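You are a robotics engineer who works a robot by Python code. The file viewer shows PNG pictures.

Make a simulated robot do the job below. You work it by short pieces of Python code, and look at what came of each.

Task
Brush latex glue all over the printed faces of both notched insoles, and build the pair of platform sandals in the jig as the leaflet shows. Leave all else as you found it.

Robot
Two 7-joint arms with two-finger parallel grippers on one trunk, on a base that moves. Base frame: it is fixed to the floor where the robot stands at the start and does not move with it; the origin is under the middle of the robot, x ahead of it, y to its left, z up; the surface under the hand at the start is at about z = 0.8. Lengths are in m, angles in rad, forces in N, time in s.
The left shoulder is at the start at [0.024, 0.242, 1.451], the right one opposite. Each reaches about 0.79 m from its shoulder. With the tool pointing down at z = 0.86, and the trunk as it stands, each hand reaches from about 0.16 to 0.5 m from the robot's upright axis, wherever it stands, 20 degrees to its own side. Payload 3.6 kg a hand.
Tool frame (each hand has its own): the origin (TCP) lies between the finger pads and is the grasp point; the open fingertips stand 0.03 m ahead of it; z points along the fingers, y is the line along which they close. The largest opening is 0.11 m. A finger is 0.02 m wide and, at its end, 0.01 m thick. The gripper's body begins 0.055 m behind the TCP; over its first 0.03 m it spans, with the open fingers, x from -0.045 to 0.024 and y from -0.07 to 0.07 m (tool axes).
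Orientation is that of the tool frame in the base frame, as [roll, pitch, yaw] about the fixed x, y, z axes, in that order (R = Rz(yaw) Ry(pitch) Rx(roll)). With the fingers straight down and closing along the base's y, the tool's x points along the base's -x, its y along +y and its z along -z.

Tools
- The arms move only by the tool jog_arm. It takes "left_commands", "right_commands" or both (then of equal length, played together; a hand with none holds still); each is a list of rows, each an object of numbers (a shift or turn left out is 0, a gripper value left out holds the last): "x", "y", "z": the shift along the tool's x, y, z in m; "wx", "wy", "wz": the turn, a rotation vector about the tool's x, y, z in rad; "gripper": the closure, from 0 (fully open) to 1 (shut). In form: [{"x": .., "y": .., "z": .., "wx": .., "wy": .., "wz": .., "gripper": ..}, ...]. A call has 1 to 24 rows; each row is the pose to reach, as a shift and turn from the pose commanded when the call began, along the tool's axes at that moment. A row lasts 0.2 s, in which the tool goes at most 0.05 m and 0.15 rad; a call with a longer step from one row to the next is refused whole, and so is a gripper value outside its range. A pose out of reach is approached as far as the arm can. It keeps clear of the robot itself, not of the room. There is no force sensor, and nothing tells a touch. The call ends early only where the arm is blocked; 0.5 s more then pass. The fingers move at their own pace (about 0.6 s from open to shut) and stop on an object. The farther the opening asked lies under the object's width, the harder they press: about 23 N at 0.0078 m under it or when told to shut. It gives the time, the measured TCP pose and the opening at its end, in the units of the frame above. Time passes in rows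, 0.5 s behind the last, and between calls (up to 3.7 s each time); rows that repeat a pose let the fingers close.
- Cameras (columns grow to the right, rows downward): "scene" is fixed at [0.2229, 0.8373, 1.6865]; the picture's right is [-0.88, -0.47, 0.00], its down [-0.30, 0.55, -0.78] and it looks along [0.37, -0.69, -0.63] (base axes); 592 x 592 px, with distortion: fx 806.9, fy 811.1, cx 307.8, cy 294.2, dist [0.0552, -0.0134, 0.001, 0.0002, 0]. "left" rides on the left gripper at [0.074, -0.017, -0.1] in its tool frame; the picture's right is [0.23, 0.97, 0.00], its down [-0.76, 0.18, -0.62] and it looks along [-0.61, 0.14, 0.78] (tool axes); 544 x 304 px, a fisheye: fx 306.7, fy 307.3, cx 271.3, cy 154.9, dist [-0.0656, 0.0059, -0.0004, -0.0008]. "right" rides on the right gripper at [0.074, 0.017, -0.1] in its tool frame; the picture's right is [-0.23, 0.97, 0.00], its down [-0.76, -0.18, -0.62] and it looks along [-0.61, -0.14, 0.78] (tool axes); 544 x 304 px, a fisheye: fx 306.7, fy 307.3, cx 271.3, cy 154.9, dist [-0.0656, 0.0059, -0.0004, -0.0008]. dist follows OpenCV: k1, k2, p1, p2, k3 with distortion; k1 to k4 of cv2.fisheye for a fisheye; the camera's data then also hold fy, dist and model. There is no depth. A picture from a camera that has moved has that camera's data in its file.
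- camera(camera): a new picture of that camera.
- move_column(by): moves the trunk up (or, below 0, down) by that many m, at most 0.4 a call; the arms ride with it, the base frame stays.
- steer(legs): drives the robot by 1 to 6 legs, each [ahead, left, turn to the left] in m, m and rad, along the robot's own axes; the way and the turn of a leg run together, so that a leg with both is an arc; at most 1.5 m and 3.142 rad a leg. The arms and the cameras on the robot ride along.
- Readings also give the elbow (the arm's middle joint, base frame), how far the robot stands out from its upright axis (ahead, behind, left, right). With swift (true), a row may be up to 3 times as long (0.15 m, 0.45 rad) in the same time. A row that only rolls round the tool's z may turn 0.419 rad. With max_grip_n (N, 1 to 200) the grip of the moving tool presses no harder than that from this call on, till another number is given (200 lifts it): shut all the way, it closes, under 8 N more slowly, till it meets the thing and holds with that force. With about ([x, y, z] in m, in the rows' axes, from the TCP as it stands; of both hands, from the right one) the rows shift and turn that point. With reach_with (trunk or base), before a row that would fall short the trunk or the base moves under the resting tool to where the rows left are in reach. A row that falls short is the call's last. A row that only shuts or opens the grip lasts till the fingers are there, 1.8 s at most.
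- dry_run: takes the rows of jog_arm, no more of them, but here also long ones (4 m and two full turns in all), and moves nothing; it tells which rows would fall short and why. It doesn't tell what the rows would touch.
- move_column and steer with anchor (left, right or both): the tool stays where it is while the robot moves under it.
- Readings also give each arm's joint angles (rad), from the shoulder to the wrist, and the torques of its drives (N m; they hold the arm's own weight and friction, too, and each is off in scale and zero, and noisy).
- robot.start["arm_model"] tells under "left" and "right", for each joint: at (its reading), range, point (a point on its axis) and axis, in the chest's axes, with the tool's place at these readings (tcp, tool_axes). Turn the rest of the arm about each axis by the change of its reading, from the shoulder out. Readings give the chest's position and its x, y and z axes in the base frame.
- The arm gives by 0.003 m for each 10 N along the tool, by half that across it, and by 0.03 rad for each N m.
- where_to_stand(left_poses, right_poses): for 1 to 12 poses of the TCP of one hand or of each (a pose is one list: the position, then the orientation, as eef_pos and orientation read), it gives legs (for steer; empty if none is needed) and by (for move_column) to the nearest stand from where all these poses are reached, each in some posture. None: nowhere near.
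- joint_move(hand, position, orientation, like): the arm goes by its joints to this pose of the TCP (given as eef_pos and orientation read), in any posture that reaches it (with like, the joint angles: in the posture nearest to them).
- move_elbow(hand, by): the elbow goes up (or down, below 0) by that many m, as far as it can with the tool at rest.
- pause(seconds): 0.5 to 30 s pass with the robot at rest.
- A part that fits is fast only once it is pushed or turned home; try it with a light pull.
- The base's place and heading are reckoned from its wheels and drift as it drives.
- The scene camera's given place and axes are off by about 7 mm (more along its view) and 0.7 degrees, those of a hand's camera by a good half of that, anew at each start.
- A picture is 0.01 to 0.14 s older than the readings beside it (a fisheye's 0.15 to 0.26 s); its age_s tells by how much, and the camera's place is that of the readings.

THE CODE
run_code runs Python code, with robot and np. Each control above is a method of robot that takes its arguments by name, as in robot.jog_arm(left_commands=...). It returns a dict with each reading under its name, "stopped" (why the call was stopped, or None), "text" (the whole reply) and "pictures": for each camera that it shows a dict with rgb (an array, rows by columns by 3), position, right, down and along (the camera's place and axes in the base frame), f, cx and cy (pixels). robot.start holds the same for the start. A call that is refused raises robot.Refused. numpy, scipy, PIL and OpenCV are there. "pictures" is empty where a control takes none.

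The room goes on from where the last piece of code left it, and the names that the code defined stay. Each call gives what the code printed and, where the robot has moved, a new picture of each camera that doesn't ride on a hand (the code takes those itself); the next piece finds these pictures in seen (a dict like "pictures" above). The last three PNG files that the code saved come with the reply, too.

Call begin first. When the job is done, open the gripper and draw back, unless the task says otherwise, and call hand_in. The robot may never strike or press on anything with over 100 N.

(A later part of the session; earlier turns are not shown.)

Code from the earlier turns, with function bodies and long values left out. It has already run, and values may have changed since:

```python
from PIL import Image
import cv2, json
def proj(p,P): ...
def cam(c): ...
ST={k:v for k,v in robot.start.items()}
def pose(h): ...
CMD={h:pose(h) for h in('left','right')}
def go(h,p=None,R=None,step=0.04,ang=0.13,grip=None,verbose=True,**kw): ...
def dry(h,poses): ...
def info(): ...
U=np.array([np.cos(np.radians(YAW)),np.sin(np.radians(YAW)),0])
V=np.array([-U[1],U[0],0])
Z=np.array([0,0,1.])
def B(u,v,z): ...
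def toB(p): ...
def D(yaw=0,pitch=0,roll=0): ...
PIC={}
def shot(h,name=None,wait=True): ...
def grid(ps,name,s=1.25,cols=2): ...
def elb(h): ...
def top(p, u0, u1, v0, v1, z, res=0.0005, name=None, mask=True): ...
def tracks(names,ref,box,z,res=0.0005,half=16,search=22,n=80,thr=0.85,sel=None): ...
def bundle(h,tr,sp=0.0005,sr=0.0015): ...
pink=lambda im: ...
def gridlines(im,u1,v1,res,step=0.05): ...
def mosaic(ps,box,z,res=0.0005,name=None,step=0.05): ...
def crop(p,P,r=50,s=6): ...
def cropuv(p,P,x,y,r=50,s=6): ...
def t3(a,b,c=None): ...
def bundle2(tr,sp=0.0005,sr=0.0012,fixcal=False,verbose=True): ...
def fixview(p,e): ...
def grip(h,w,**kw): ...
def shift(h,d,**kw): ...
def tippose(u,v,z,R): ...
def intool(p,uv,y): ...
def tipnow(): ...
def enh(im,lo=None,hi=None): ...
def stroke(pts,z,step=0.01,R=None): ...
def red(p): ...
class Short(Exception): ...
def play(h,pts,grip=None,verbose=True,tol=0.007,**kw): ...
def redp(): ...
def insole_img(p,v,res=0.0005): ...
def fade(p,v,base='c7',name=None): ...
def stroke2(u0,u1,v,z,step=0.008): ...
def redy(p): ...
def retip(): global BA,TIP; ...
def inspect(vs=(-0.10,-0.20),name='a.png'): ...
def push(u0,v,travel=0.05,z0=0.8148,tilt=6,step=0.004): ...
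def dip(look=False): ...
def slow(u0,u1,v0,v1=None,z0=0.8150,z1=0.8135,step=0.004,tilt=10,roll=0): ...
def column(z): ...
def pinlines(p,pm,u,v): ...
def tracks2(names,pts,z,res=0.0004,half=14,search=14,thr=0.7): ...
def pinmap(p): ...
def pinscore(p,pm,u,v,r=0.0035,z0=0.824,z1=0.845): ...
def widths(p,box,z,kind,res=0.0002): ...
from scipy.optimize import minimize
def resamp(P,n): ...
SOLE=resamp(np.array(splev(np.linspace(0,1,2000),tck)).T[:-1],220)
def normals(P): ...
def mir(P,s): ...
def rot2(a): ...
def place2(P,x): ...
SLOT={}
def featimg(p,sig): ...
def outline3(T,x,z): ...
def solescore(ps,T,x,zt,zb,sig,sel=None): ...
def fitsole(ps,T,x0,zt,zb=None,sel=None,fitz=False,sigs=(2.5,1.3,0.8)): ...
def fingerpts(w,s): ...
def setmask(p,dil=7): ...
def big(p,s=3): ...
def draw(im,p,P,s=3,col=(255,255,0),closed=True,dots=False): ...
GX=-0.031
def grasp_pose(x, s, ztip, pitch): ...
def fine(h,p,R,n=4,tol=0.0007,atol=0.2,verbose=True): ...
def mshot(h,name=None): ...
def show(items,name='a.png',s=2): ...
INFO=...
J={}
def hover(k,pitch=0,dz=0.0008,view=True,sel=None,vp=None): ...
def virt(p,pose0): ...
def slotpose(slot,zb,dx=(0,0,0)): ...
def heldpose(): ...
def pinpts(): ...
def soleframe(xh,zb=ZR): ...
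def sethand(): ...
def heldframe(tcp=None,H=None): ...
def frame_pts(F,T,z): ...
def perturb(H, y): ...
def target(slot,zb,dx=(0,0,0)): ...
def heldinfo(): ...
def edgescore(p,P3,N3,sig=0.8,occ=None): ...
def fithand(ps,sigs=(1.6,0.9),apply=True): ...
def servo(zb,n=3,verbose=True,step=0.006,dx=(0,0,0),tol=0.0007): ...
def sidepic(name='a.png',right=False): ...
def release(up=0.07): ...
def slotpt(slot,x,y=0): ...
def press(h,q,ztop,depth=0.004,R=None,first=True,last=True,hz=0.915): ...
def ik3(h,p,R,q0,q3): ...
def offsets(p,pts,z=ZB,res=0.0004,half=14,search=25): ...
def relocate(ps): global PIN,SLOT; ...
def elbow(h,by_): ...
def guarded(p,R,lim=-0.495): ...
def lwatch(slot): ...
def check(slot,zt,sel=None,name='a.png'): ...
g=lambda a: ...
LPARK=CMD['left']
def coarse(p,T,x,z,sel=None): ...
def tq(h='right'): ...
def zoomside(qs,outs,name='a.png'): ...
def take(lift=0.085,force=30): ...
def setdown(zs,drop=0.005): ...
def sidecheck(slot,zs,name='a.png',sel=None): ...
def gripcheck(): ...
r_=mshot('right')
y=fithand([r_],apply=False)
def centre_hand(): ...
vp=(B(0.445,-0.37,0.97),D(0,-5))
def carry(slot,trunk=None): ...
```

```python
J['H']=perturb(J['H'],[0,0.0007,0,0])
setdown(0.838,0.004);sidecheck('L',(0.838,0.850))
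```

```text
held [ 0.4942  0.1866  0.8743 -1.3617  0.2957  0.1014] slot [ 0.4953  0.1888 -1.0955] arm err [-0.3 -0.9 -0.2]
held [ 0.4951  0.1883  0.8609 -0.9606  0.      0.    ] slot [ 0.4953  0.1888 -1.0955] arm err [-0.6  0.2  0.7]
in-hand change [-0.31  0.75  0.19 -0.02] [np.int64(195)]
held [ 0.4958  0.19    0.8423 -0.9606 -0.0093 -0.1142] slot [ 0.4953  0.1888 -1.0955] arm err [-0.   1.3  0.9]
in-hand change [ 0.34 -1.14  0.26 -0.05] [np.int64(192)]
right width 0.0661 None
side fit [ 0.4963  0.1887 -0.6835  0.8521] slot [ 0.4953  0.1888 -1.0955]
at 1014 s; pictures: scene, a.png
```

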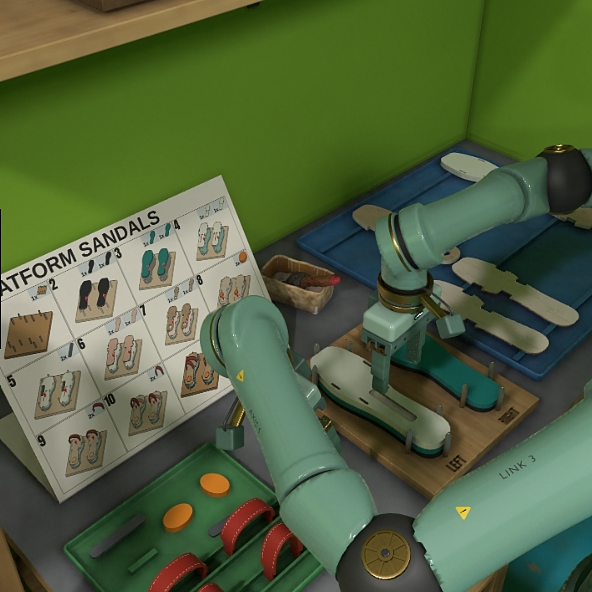

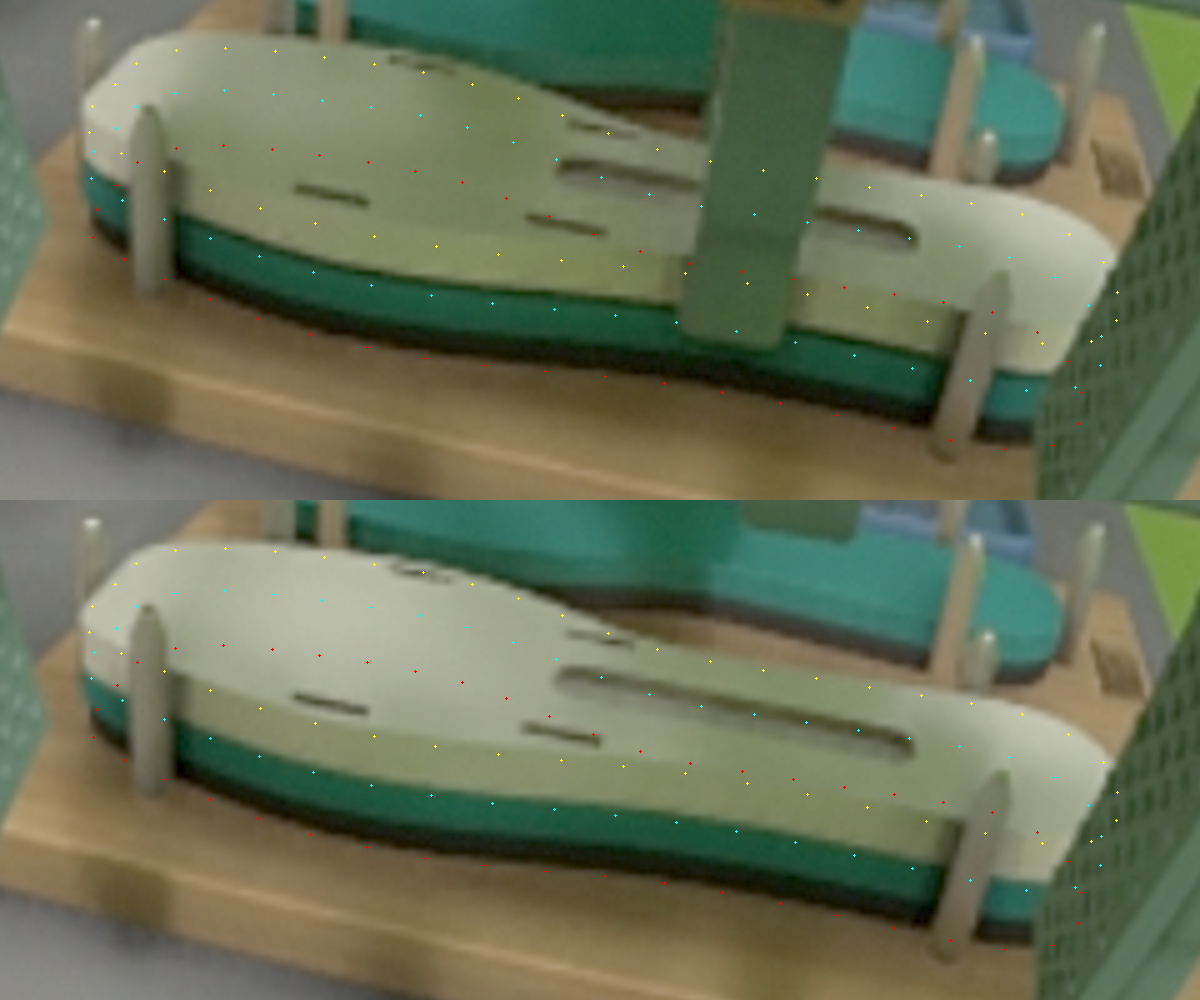

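```python
go('left',*LPARK,verbose=False)
press('right',slotpt('L',0.025,0.002),0.852)
for k in('white1','white2'): INFO[k]=(INFO[k][0],0.0135,INFO[k][2])
go('right',B(0.60,-0.15,0.97),D(0,0),grip=0,verbose=False);column(1.12)
for pt in(0,5,10):
    p,R=grasp_pose((0.759,-0.492,0.9),-1,0.810,pt);print(pt,dry('right',[(p+Z*0.09,R),(p,R)])[:200])
vp=(B(0.67,-0.46,0.975),D(0,0));print(dry('right',[vp])[:200])
```

```text
press: tip z 0.8505 expected 0.852 give mm 2.5
0 right hand would fall short: row 1, 2 (row 1: the arm is stretched; short by 0.009 m and 0.0 rad; the last pose is in reach with the trunk moved by -0.15 m; with reach_with the robot looks for a place
5 every row is in reach
10 every row is in reach
every row is in reach
at 1026 s; pictures: scene
```

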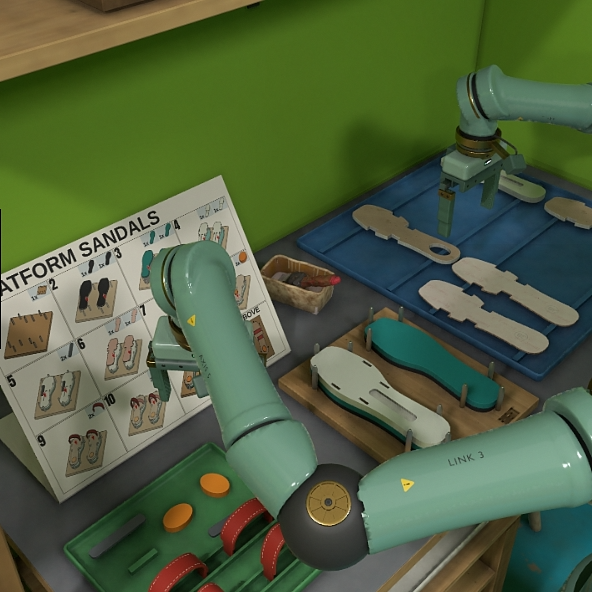

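```python
for k in('white1','white2'): INFO[k]=(INFO[k][0],0.0125,INFO[k][2])
guarded(*vp);print(elb('right'))
hover('white1',8,dz=-0.004,vp=vp)
import shutil;shutil.copy('a.png','h.png')
PIC['w1']=mshot('right');PIC['w1']['x']=J['x2']
take();centre_hand();J['H']=perturb(J['H'],[0,0.0005,0,0])
carry('R',1.19)
```

```text
[ 0.393  -0.4582  1.0841]
right width 0.1102 None
view fit [ 0.7593 -0.4938  0.4687] 2.183424472808838 other hand 1.5189284086227417 elbow [ 0.393  -0.4582  1.0841]
right fine [ 0.7235 -0.4966  0.8615] [-0.7 -0.1 -0.1] [ 0.13 -0.26 -0.14] 4
near fit [ 0.7606 -0.4936  0.4369] 1.1512948274612427 elbow [ 0.4154 -0.4265  1.0452]
right width 0.0501 None
closed fit [ 0.7593 -0.4917  1.0657] before [ 0.7606 -0.4936  0.4369] view [ 0.7593 -0.4938  0.4687] tip z 0.8102
in hand: side offset mm 1.3 yaw 5.06
in-hand change [-0.36  1.61 -0.03  3.35] [np.int64(177)]
in-hand change [-0.69  0.71 -0.2  -0.03] [np.int64(47)]
[ 0.4938  0.0648  0.8789 -1.1012  3.3481  0.0567] [1.311, 0.157, -1.45, 1.81, 1.808, -2.162, 2.543]
at 1055 s; pictures: scene, h.png, a.png
```

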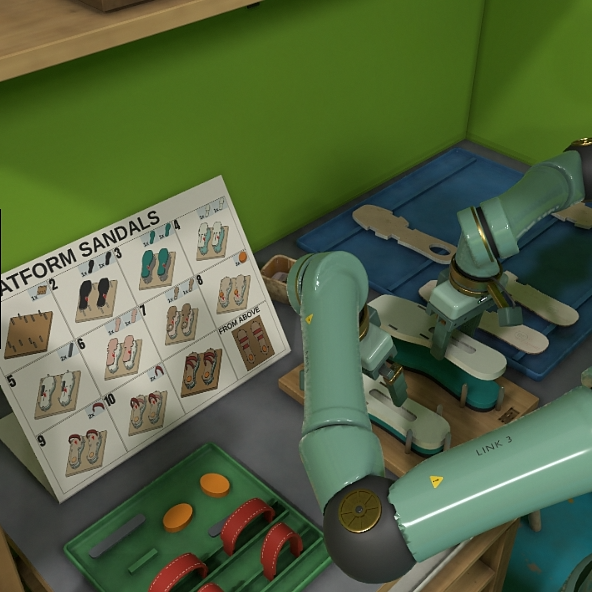

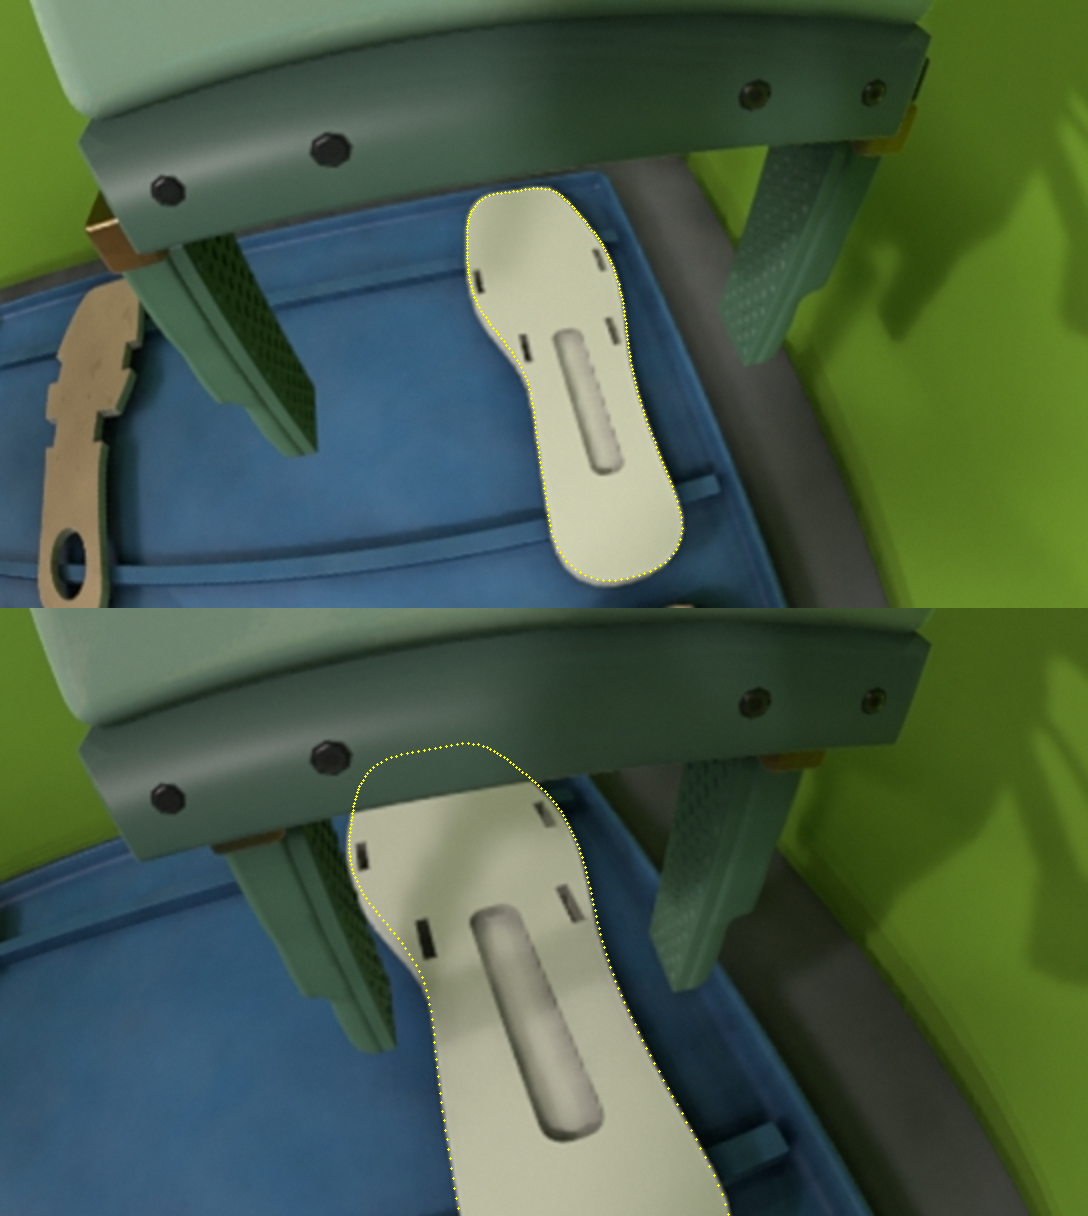

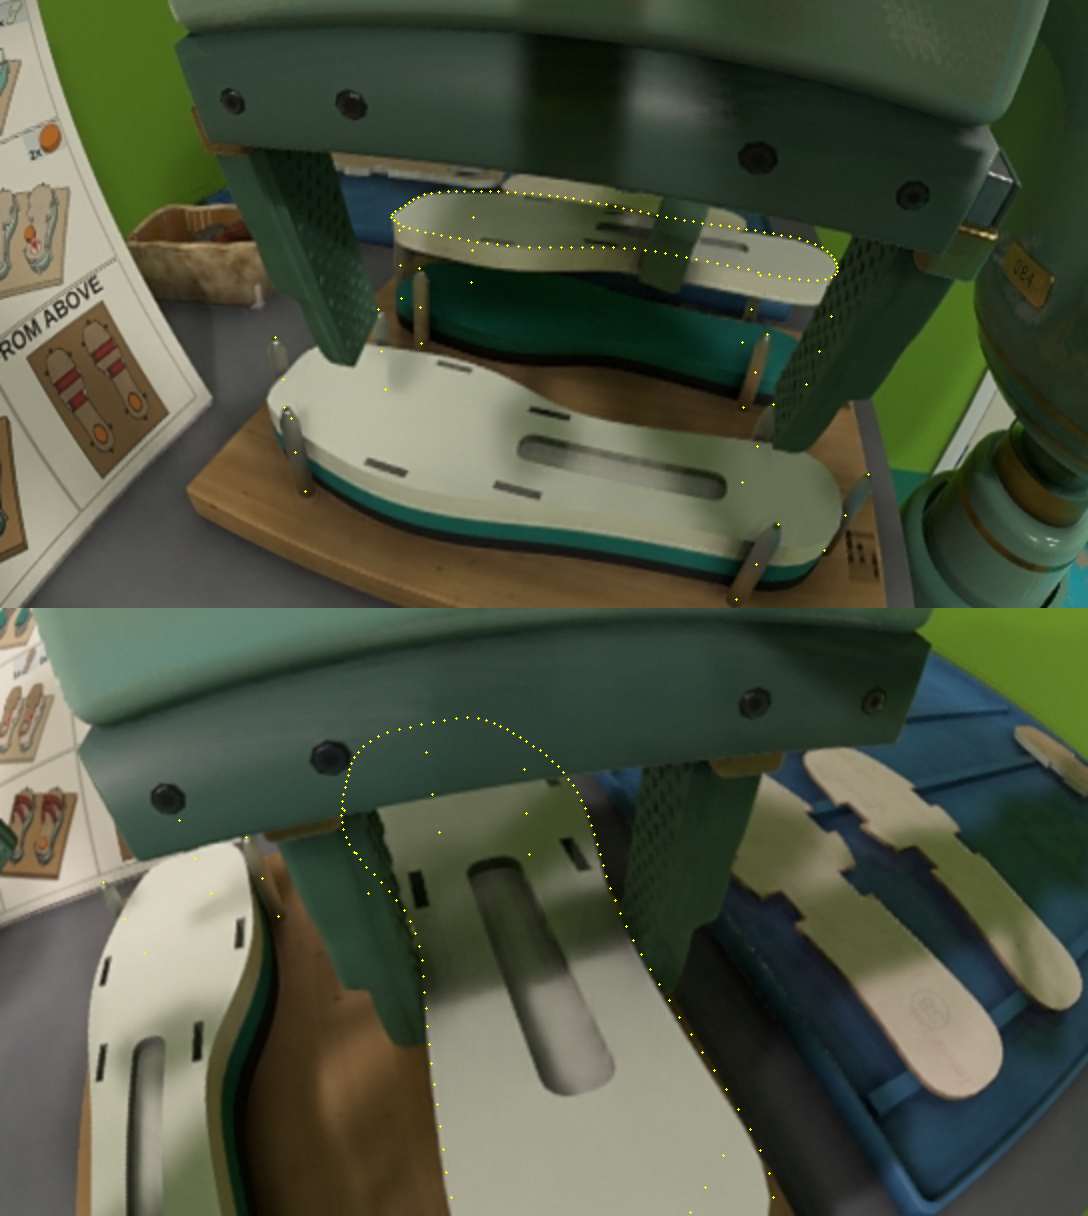

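```python
J['H']=perturb(J['H'],[-0.0004,0.0005,0,0])
servo(0.880)
q=mshot('left');q['rt']=pose('right');y=fithand([q],apply=False)
if abs(y[3])>0.7: J['H']=perturb(J['H'],y*[0,0,0,1])
setdown(0.838,0.005);sidecheck('R',(0.838,0.851))
```

```text
held [ 0.4942  0.0661  0.8779 -1.2351  0.2126 -0.2633] slot [ 0.4933  0.066  -1.0562] arm err [ 1.6  0.4 -3.6]
in-hand change [-0.26 -1.42 -0.17 -0.24] [np.int64(193)]
held [ 0.4927  0.066   0.8733 -0.9598  0.1031 -0.3289] slot [ 0.4933  0.066  -1.0562] arm err [-0.6  0.4 -2.8]
held [ 0.4946  0.0667  0.8609 -0.9169 -0.1107  0.1607] slot [ 0.4933  0.066  -1.0562] arm err [ 1.1  0.3 -0.7]
in-hand change [-0.5  -0.37 -0.24 -0.14] [np.int64(191)]
held [ 0.4931  0.0656  0.8459 -0.6764  0.6266  0.2801] slot [ 0.4933  0.066  -1.0562] arm err [ 1.3 -0.5  2.5]
in-hand change [-0.36  1.2  -0.09 -4.42] [np.int64(188)]
right width 0.0664 None
side fit [ 0.4949  0.0642 -0.152   0.8503] slot [ 0.4933  0.066  -1.0562]
at 1068 s; pictures: scene, a.png
```

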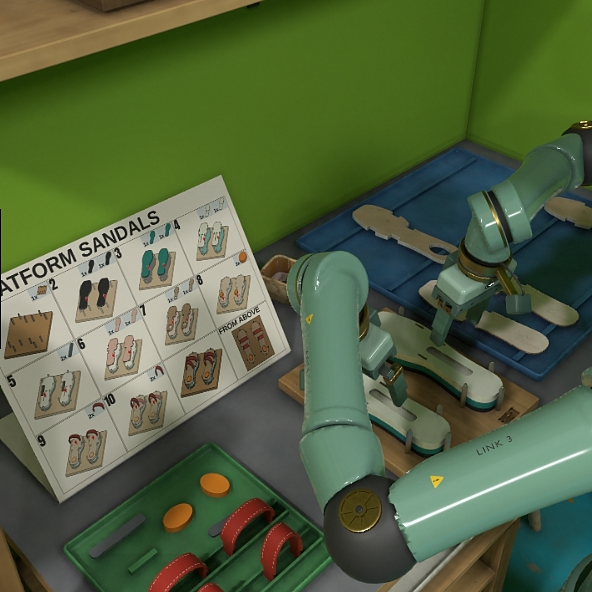

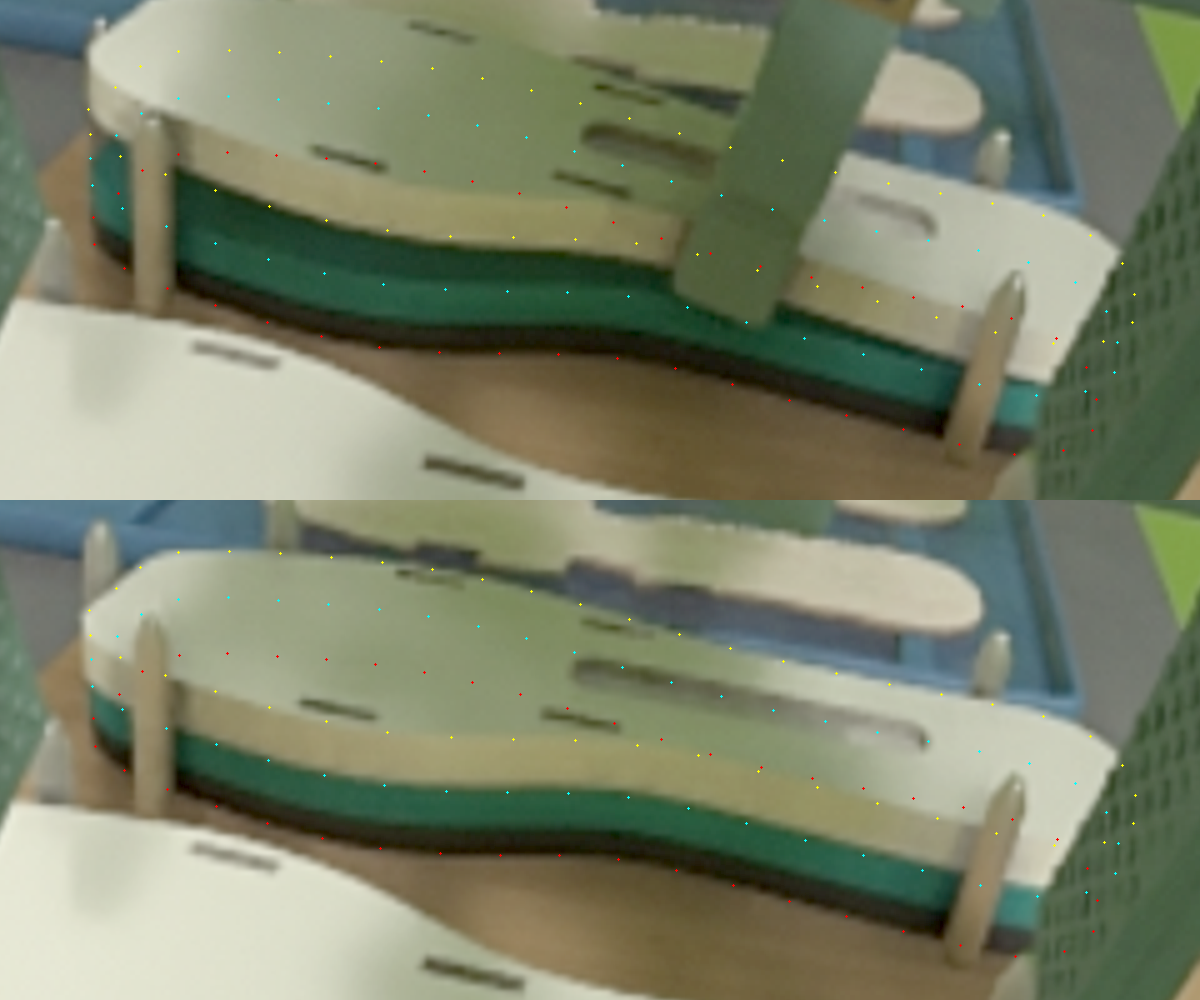

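```python
go('left',*LPARK,verbose=False)
press('right',slotpt('R',0.025,0.002),0.851)
RPARK=(B(0.58,-0.22,0.97),D(20,5))
go('right',*RPARK,grip=0,verbose=False)
views=[('s1',B(0.47,0.16,0.98),D(0,-12)),('s2',B(0.47,0.06,0.98),D(0,-12)),('s3',B(0.46,0.20,0.93),D(0,-10)),('g3',B(0.52,0.45,0.93),D(0,-15)),('g4',B(0.56,0.56,0.93),D(0,-10)),('g5',B(0.48,0.56,0.94),D(-80,5)),('g6',B(0.42,0.50,0.94),D(0,-5))]
for n,p,R in views:
    t=dry('left',[(p,R)])
    if not t.startswith('every'): print(n,t);continue
    go('left',p,R,verbose=False);mshot('left',n);print(n,elb('left'),ST['stands out'])
grid([PIC[n] for n,_,_ in views[3:] if n in PIC],'a.png',1.5)
Image.fromarray(np.hstack([gridlines(top(PIC[k],0.36,0.63,SLOT[s][1]-0.05,SLOT[s][1]+0.05,0.851,0.00025)[0],0.63,SLOT[s][1]+0.05,0.00025,0.02) for k,s in(('s1','L'),('s3','L'),('s2','R'))])).save('b.png')
```

```text
press: tip z 0.8502 expected 0.851 give mm 3.2
s1 [0.3691 0.4149 1.1621] [0.536, 0.327, 0.441, 0.542]
s2 [0.4058 0.3337 1.1624] [0.536, 0.327, 0.35, 0.541]
s3 [0.3402 0.4436 1.1314] [0.536, 0.327, 0.478, 0.541]
g3 [0.2835 0.4992 1.1351] [0.614, 0.327, 0.54, 0.541]
g4 [0.3158 0.4722 1.1374] [0.65, 0.327, 0.574, 0.541]
g5 [0.1865 0.5433 1.129 ] [0.548, 0.327, 0.621, 0.541]
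g6 [0.1513 0.5569 1.1533] [0.537, 0.327, 0.608, 0.541]
at 1094 s; pictures: scene, a.png, b.png
```

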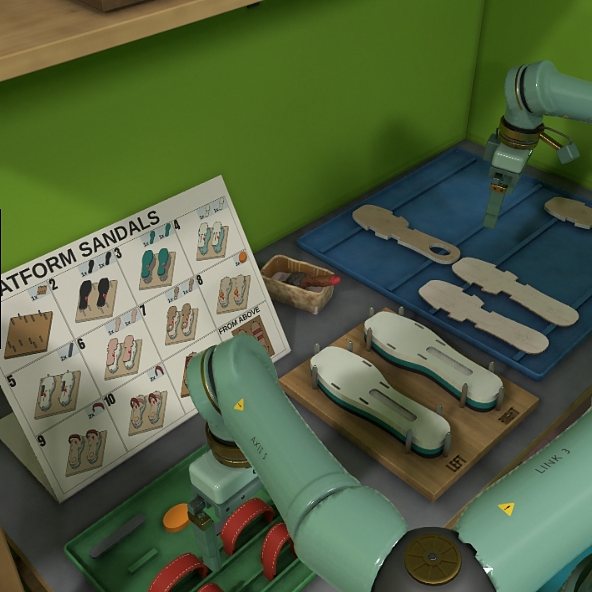

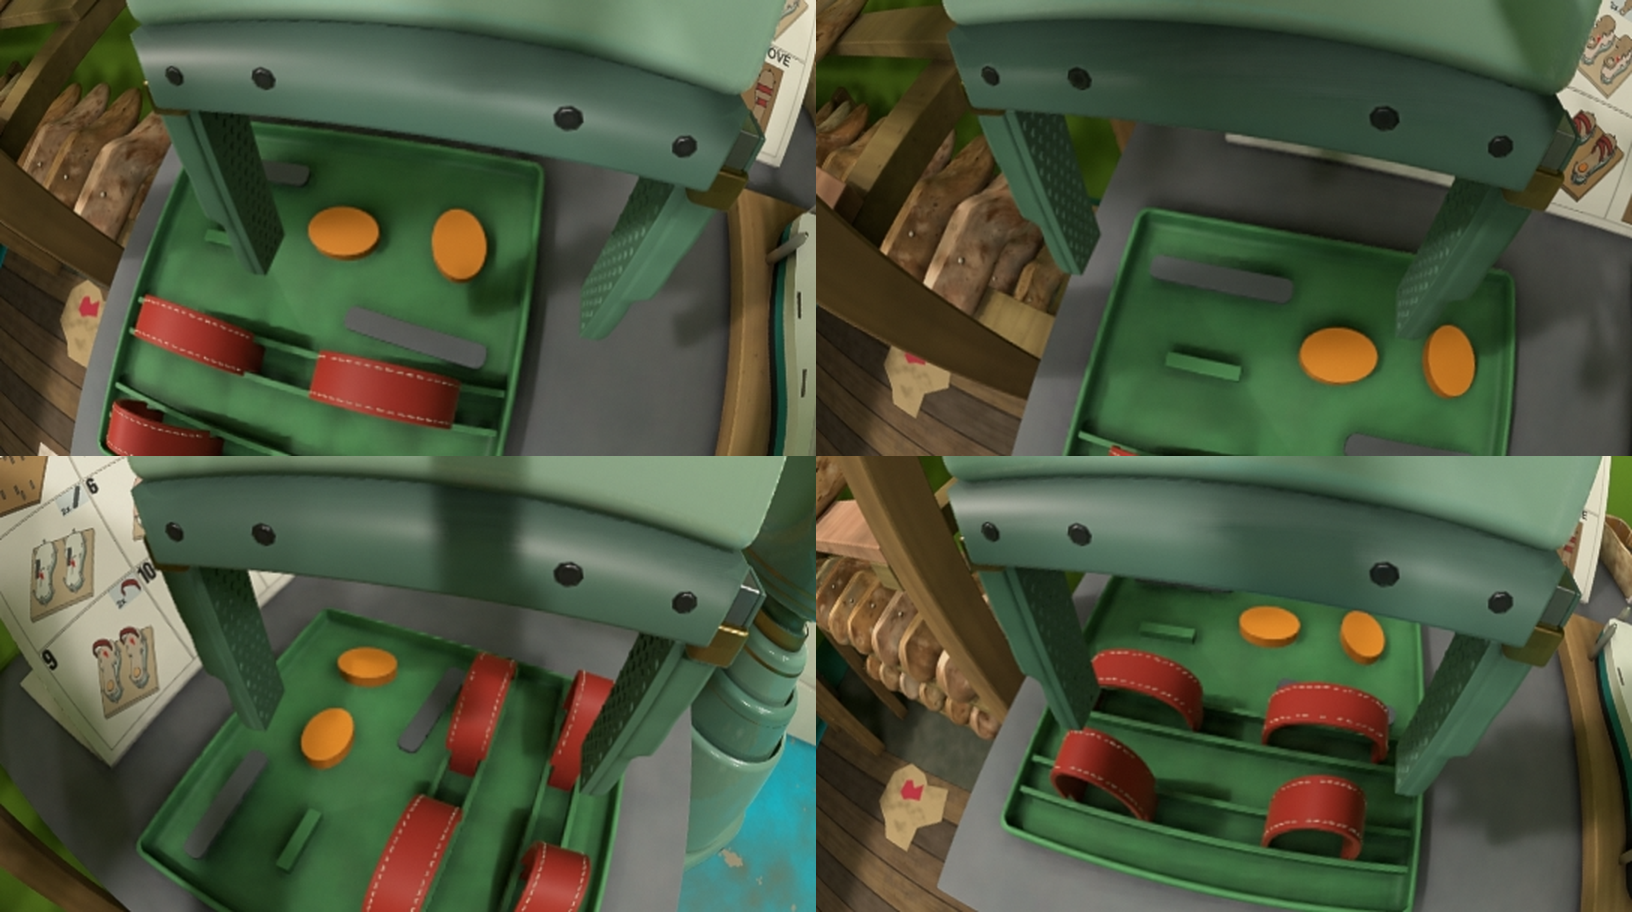

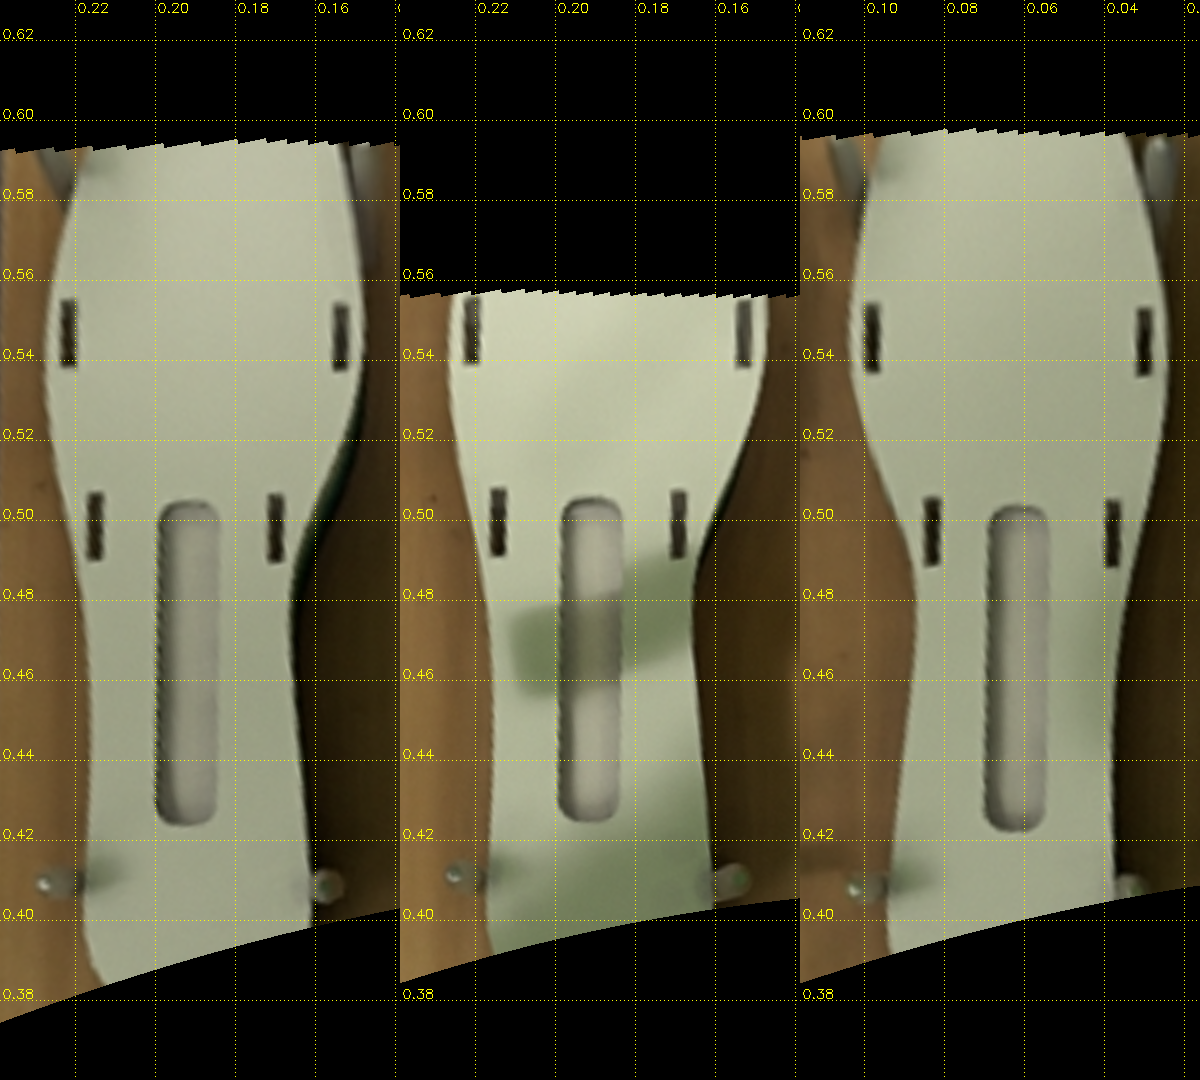

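```python
def rrect(L,W,r,n=120):
    P=[]
    for cx,cy,a in((L/2-r,W/2-r,0),(-L/2+r,W/2-r,90),(-L/2+r,-W/2+r,180),(L/2-r,-W/2+r,270)):
        t=np.radians(a+np.linspace(0,90,12));P+=list(np.c_[cx+r*np.cos(t),cy+r*np.sin(t)])
    return resamp(np.array(P),n)
def ell(a,b,n=80): t=np.linspace(0,2*np.pi,400,endpoint=False);return resamp(np.c_[a*np.cos(t),b*np.sin(t)],n)
def fitshape(ps,mk,par0,x0,z0,sigs=(2,1.2,0.8)):
    ps=[PIC[p] if isinstance(p,str) else p for p in ps];n=len(par0);sc=np.r_[1e-3,1e-3,1,1e-3,[1e-3]*n];y=np.r_[x0,z0,par0]/sc
    for sig in sigs:
        f=lambda y:-solescore(ps,mk(*(y[4:]*1e-3)),y[:3]*sc[:3],y[3]*1e-3,None,sig)
        r=minimize(f,y,method='Nelder-Mead',options=dict(xatol=0.02,fatol=1e-4,initial_simplex=np.vstack([y,y+np.eye(len(y))*sig*0.7])));y=r.x
    return y*sc,-r.fun
print('shank1',fitshape(['g4','g5'],lambda L,W:rrect(L,W,0.004),[0.08,0.014],(0.589,0.578,90),0.812))
print('shank2',fitshape(['g3','g5'],lambda L,W:rrect(L,W,0.004),[0.08,0.014],(0.508,0.455,86),0.812))
print('pad1',fitshape(['g3','g4','g5','g6'],ell,[0.021,0.0155],(0.56,0.507,90),0.812))
print('pad2',fitshape(['g3','g4','g5','g6'],ell,[0.021,0.0155],(0.565,0.44,10),0.812))
def local(p,x,z,box=(-0.085,0.075,-0.045,0.045),res=0.0002):
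    c,r=np.meshgrid(np.arange(int(round((box[3]-box[2])/res))),np.arange(int(round((box[1]-box[0])/res))))
    Q=place2(np.c_[box[1]-r.ravel()*res,box[3]-c.ravel()*res],x);uv=proj(p,Q[:,:1]*U+Q[:,1:]*V+z*Z).reshape(*c.shape,2).astype(np.float32)
    return cv2.remap(p['rgb'],uv[...,0],uv[...,1],cv2.INTER_CUBIC)
ims=[];WX={}
for k,s,sl in(('s1',1,'L'),('s3',1,'L'),('s2',-1,'R')):
    x,_=fitsole([k],mir(SOLE,s),SLOT[sl],0.851,None,sigs=(1.3,0.8));print(k,x);WX[k]=x
    ims.append(gridlines(local(PIC[k],x,0.851),0.075,0.045,0.0002,0.01))
Image.fromarray(np.hstack(ims)).save('a.png')
Image.fromarray(np.hstack([gridlines(top(PIC[k],0.44,0.54,0.39,0.51,z,0.0002)[0],0.54,0.51,0.0002,0.02) for k,z in(('g3',0.812),('g5',0.812))])).save('b.png')
```

```text
shank1 (array([ 0.5874,  0.578 , 90.0998,  0.8162,  0.0792,  0.0143]), np.float64(2.217510938644409))
shank2 (array([ 0.5091,  0.4521, 83.9219,  0.8045,  0.0791,  0.0136]), np.float64(2.127802610397339))
pad1 (array([ 0.5589,  0.5059, 94.3834,  0.8128,  0.0213,  0.0153]), np.float64(7.140861511230469))
pad2 (array([ 0.5648,  0.4387, 14.9447,  0.8118,  0.0209,  0.0155]), np.float64(6.2839202880859375))
s1 [ 0.4938  0.1879 -1.0338]
s3 [ 0.495   0.1873 -1.1127]
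s2 [ 0.4929  0.0648 -0.5451]
at 1094 s; pictures: a.png, b.png
```

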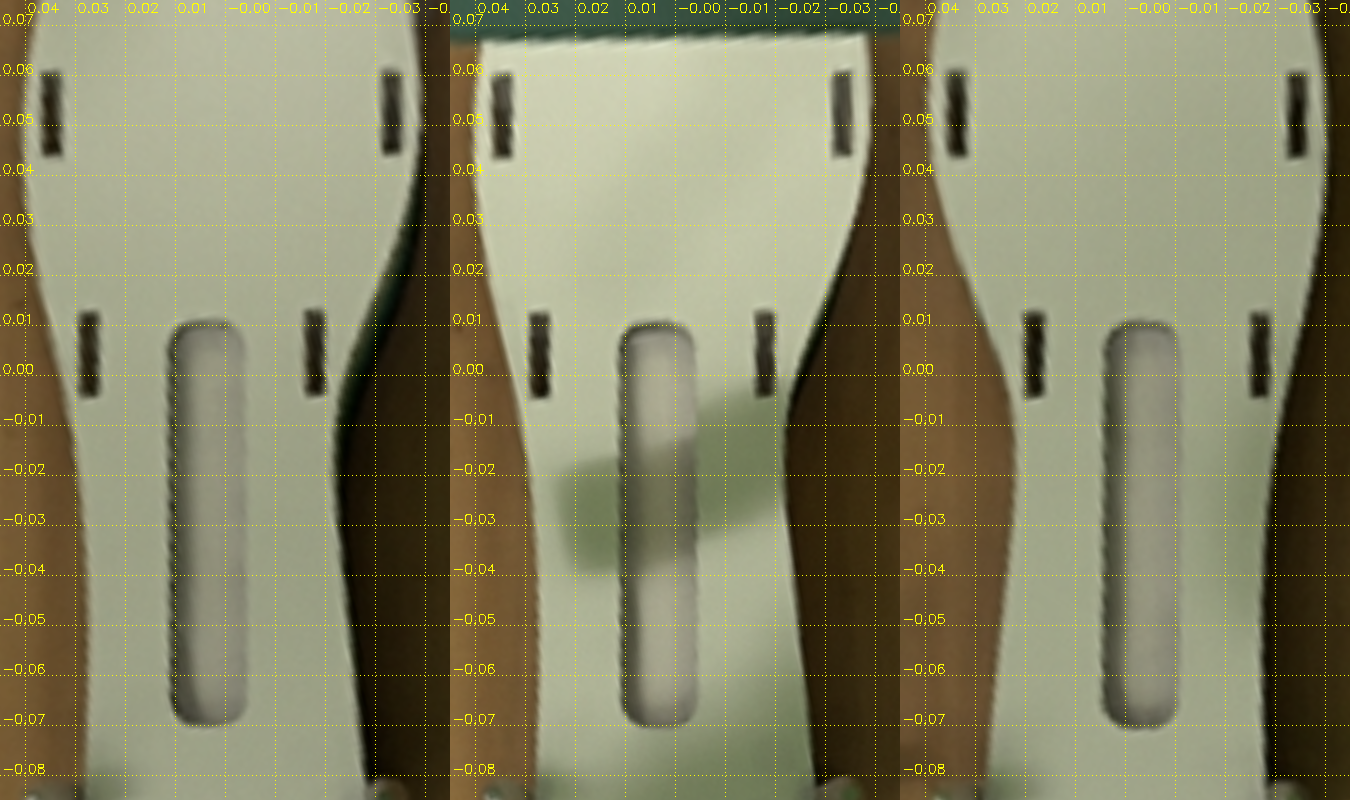

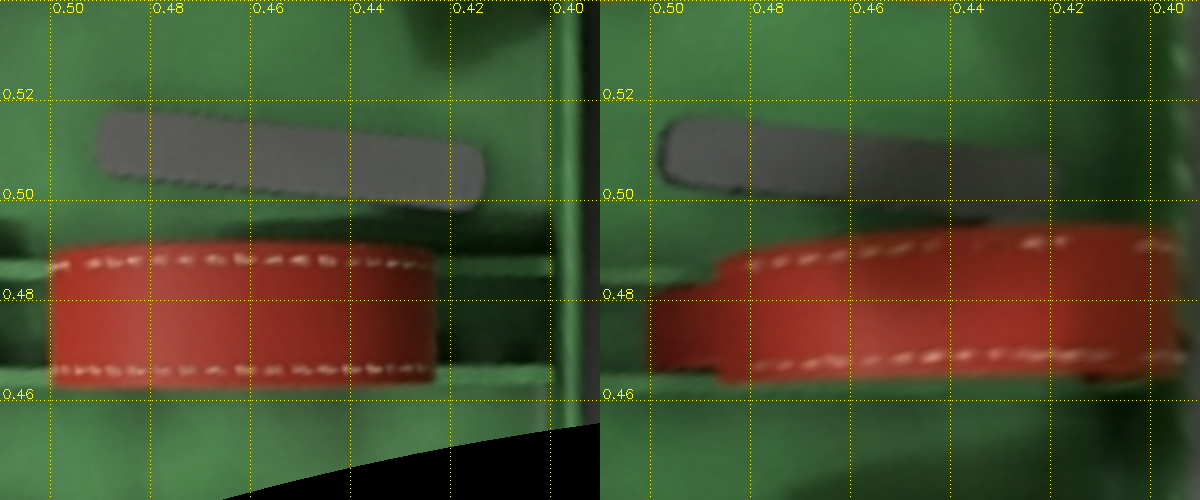

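```python
SHANK=rrect(0.0792,0.014,0.004);PAD=ell(0.0211,0.0154)
GROOVE=np.array([-0.0295,0.0034]);WSL=np.array([[0.0041,0.0272],[0.0041,-0.0179],[0.0521,0.0347],[0.0521,-0.0334]])
Q={}
def relmove(h,p,R,step=0.01,ang=0.13):
    pm,Rm=pose(h);return go(h,CMD[h][0]+(p-pm),(R*Rm.inv())*CMD[h][1],step=step,ang=ang,verbose=False,tol=0.012)
def lhover(T,x,ztop,gyaw,opening,h=0.02,fitz=False):
    R=D(x[2]+gyaw,0);p=B(x[0],x[1],ztop+0.03+h)
    t=dry('left',[(p+Z*0.05,R),(p-Z*0.025,R)])
    if not t.startswith('every'): raise Short(t)
    go('left',p+Z*0.05,R,grip=1-opening/0.11,verbose=False);a=mshot('left')
    go('left',p,R,step=0.02,verbose=False);fine('left',p,R,n=2);b=mshot('left')
    xa,_=fitsole([a],T,x,ztop,None,sigs=(2,1.2,0.8));xb,_=fitsole([b],T,x,ztop,None,sigs=(3,1.5,0.9));print('fits',xa,xb)
    show([(b,[outline3(T,xb,ztop)[0][::2]])],s=2.5 and 2);Q.update(T=T,x=xb,ztop=ztop,gyaw=gyaw,a=a,b=b)
go('left',B(0.52,0.54,0.95),D(-20,0),verbose=False)
lhover(SHANK,(0.5874,0.578,90.1),0.8162,-90,0.092)
print(fitshape([PIC['g4'],PIC['g5'],Q['a'],Q['b']],lambda L,W:rrect(L,W,0.004),[0.0792,0.014],Q['x'],0.816,sigs=(1.2,0.8)))
```

```text
left fine [0.5875 0.5782 0.8664] [0.1 0.2 0.2] [-0.09 -0.4   0.12] 2
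fits [ 0.5883  0.5788 90.5914] [ 0.5884  0.5766 90.434 ]
(array([ 0.5883,  0.578 , 90.36  ,  0.8156,  0.079 ,  0.0145]), np.float64(4.55146598815918))
at 1099 s; pictures: scene, a.png
```

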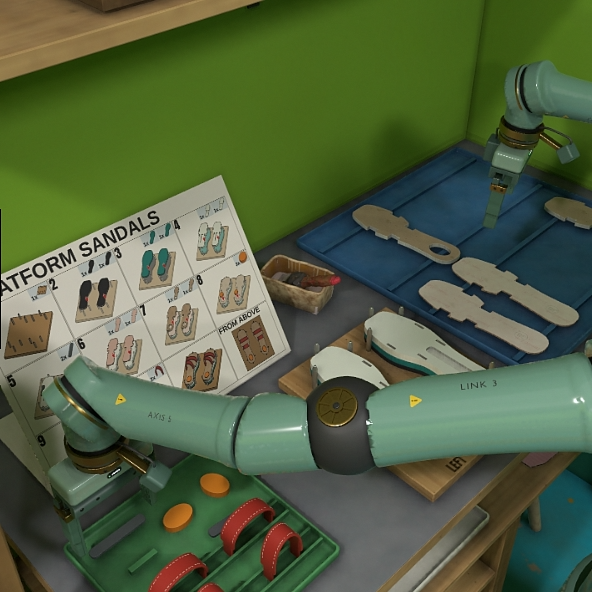

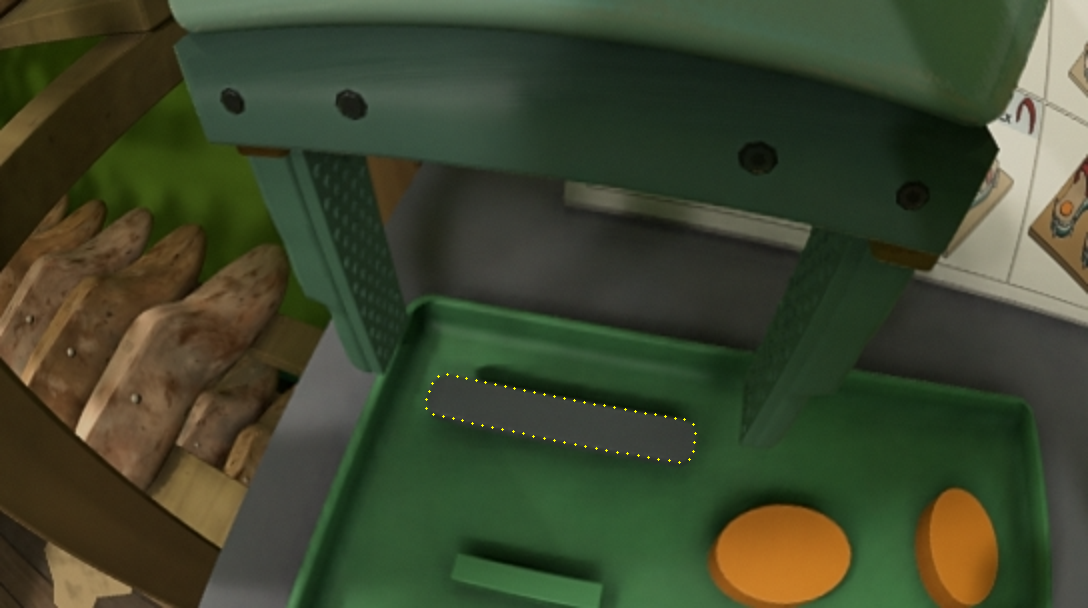

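```python
print(Q.keys(), Q['x'])
print(toB(pose('left')[0]) if True else '')
```

```text
dict_keys(['T', 'x', 'ztop', 'gyaw', 'a', 'b']) [ 0.5884  0.5766 90.434 ]
[0.5877 0.5781 0.8665]
at 1099 s; pictures: none, as the robot has not moved
```

```python
p=shot('left','a.png')
s=cam('scene')
from PIL import Image
Image.fromarray(s['rgb']).resize((1184,1184),Image.LANCZOS).save('b.png')
print(SHANK.shape, SHANK.min(0), SHANK.max(0))
print(CMD['left'])
print(Q['a'] if not isinstance(Q['a'],dict) else 'pic', )
```

```text
(120, 2) [-0.0396 -0.007 ] [0.0396 0.007 ]
(array([0.7266, 0.3898, 0.8657]), Rotation.from_matrix(array([[-0.9598,  0.2808,  0.0047],
                            [ 0.2808,  0.9598, -0.0006],
                            [-0.0047,  0.0007, -1.    ]])))
pic
at 1099 s; pictures: scene, b.png
```

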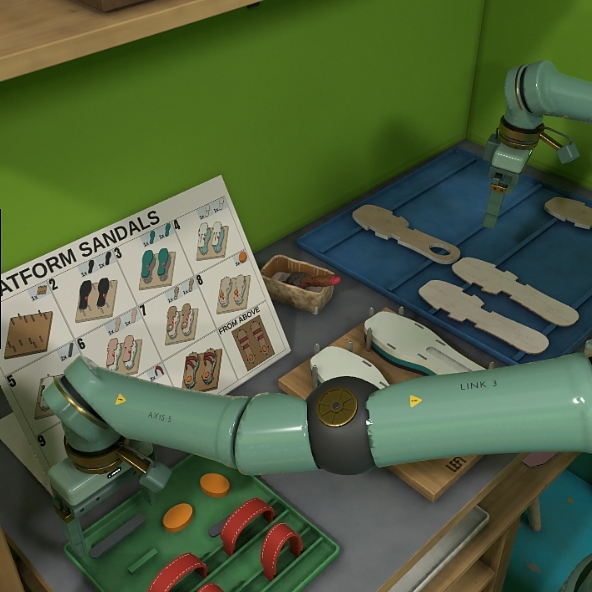

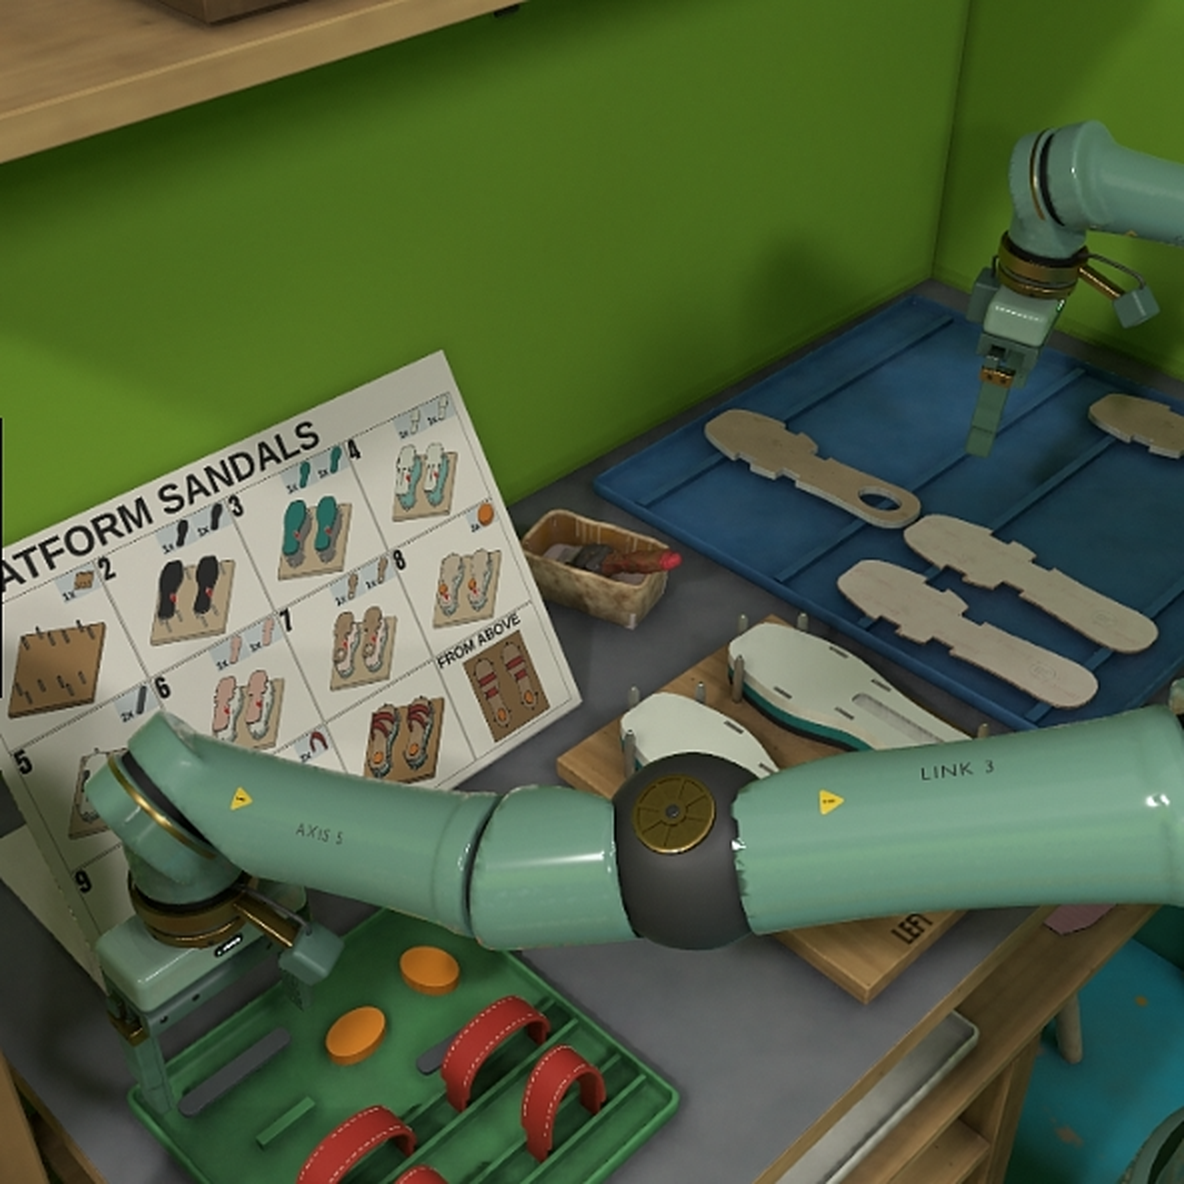

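```python
Image.fromarray(p['rgb']).resize((1632,912),Image.LANCZOS).save('a.png')
print(p.keys())
import inspect
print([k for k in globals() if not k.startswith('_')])
```

```text
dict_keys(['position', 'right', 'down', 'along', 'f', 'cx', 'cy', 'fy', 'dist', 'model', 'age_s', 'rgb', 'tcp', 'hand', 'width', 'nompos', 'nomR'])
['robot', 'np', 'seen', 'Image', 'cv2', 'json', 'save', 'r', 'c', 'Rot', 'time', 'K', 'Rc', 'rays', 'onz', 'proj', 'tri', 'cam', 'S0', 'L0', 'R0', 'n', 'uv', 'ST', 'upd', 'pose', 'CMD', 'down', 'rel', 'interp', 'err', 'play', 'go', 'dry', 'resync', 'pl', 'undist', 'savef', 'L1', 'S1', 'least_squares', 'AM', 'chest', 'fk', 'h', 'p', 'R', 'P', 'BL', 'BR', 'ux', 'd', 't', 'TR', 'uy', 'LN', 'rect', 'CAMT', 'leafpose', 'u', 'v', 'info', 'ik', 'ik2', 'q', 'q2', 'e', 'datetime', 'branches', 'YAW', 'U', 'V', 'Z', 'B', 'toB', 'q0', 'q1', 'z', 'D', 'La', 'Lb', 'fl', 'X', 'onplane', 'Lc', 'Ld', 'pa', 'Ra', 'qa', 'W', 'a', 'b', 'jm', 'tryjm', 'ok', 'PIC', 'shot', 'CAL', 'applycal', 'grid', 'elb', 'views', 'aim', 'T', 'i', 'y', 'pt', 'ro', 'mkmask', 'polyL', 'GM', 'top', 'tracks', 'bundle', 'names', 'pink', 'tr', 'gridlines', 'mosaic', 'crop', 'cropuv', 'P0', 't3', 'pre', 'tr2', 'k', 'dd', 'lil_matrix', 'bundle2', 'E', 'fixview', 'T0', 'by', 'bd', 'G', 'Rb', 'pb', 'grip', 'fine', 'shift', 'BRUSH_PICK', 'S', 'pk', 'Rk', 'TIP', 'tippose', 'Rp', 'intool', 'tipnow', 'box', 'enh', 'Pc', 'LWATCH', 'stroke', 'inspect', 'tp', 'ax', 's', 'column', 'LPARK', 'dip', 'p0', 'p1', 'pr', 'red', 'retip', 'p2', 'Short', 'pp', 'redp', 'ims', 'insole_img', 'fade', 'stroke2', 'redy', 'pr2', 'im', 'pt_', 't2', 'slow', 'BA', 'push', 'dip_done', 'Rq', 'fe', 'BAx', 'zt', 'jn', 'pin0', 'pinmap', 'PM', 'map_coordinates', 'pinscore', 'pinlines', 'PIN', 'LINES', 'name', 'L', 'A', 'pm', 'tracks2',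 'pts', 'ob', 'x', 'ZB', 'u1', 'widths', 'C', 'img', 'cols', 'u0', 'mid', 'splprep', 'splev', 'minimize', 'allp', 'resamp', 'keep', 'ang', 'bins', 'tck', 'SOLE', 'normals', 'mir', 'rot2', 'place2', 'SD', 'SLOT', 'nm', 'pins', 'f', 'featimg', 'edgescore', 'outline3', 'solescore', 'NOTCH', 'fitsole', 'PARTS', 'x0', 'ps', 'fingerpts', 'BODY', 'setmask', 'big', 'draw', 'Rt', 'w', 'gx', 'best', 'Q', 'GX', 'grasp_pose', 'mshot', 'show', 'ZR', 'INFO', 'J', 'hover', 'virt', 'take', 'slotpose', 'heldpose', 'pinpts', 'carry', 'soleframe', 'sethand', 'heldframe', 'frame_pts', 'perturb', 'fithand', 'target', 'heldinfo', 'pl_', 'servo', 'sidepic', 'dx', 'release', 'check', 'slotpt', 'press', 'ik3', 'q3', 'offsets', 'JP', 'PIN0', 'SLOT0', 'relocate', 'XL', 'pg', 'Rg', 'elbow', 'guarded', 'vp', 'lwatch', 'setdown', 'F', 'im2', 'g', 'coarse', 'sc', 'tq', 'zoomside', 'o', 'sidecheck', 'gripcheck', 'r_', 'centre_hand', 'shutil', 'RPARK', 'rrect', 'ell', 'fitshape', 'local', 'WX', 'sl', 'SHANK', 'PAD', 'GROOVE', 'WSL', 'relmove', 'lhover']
at 1099 s; pictures: a.png
```

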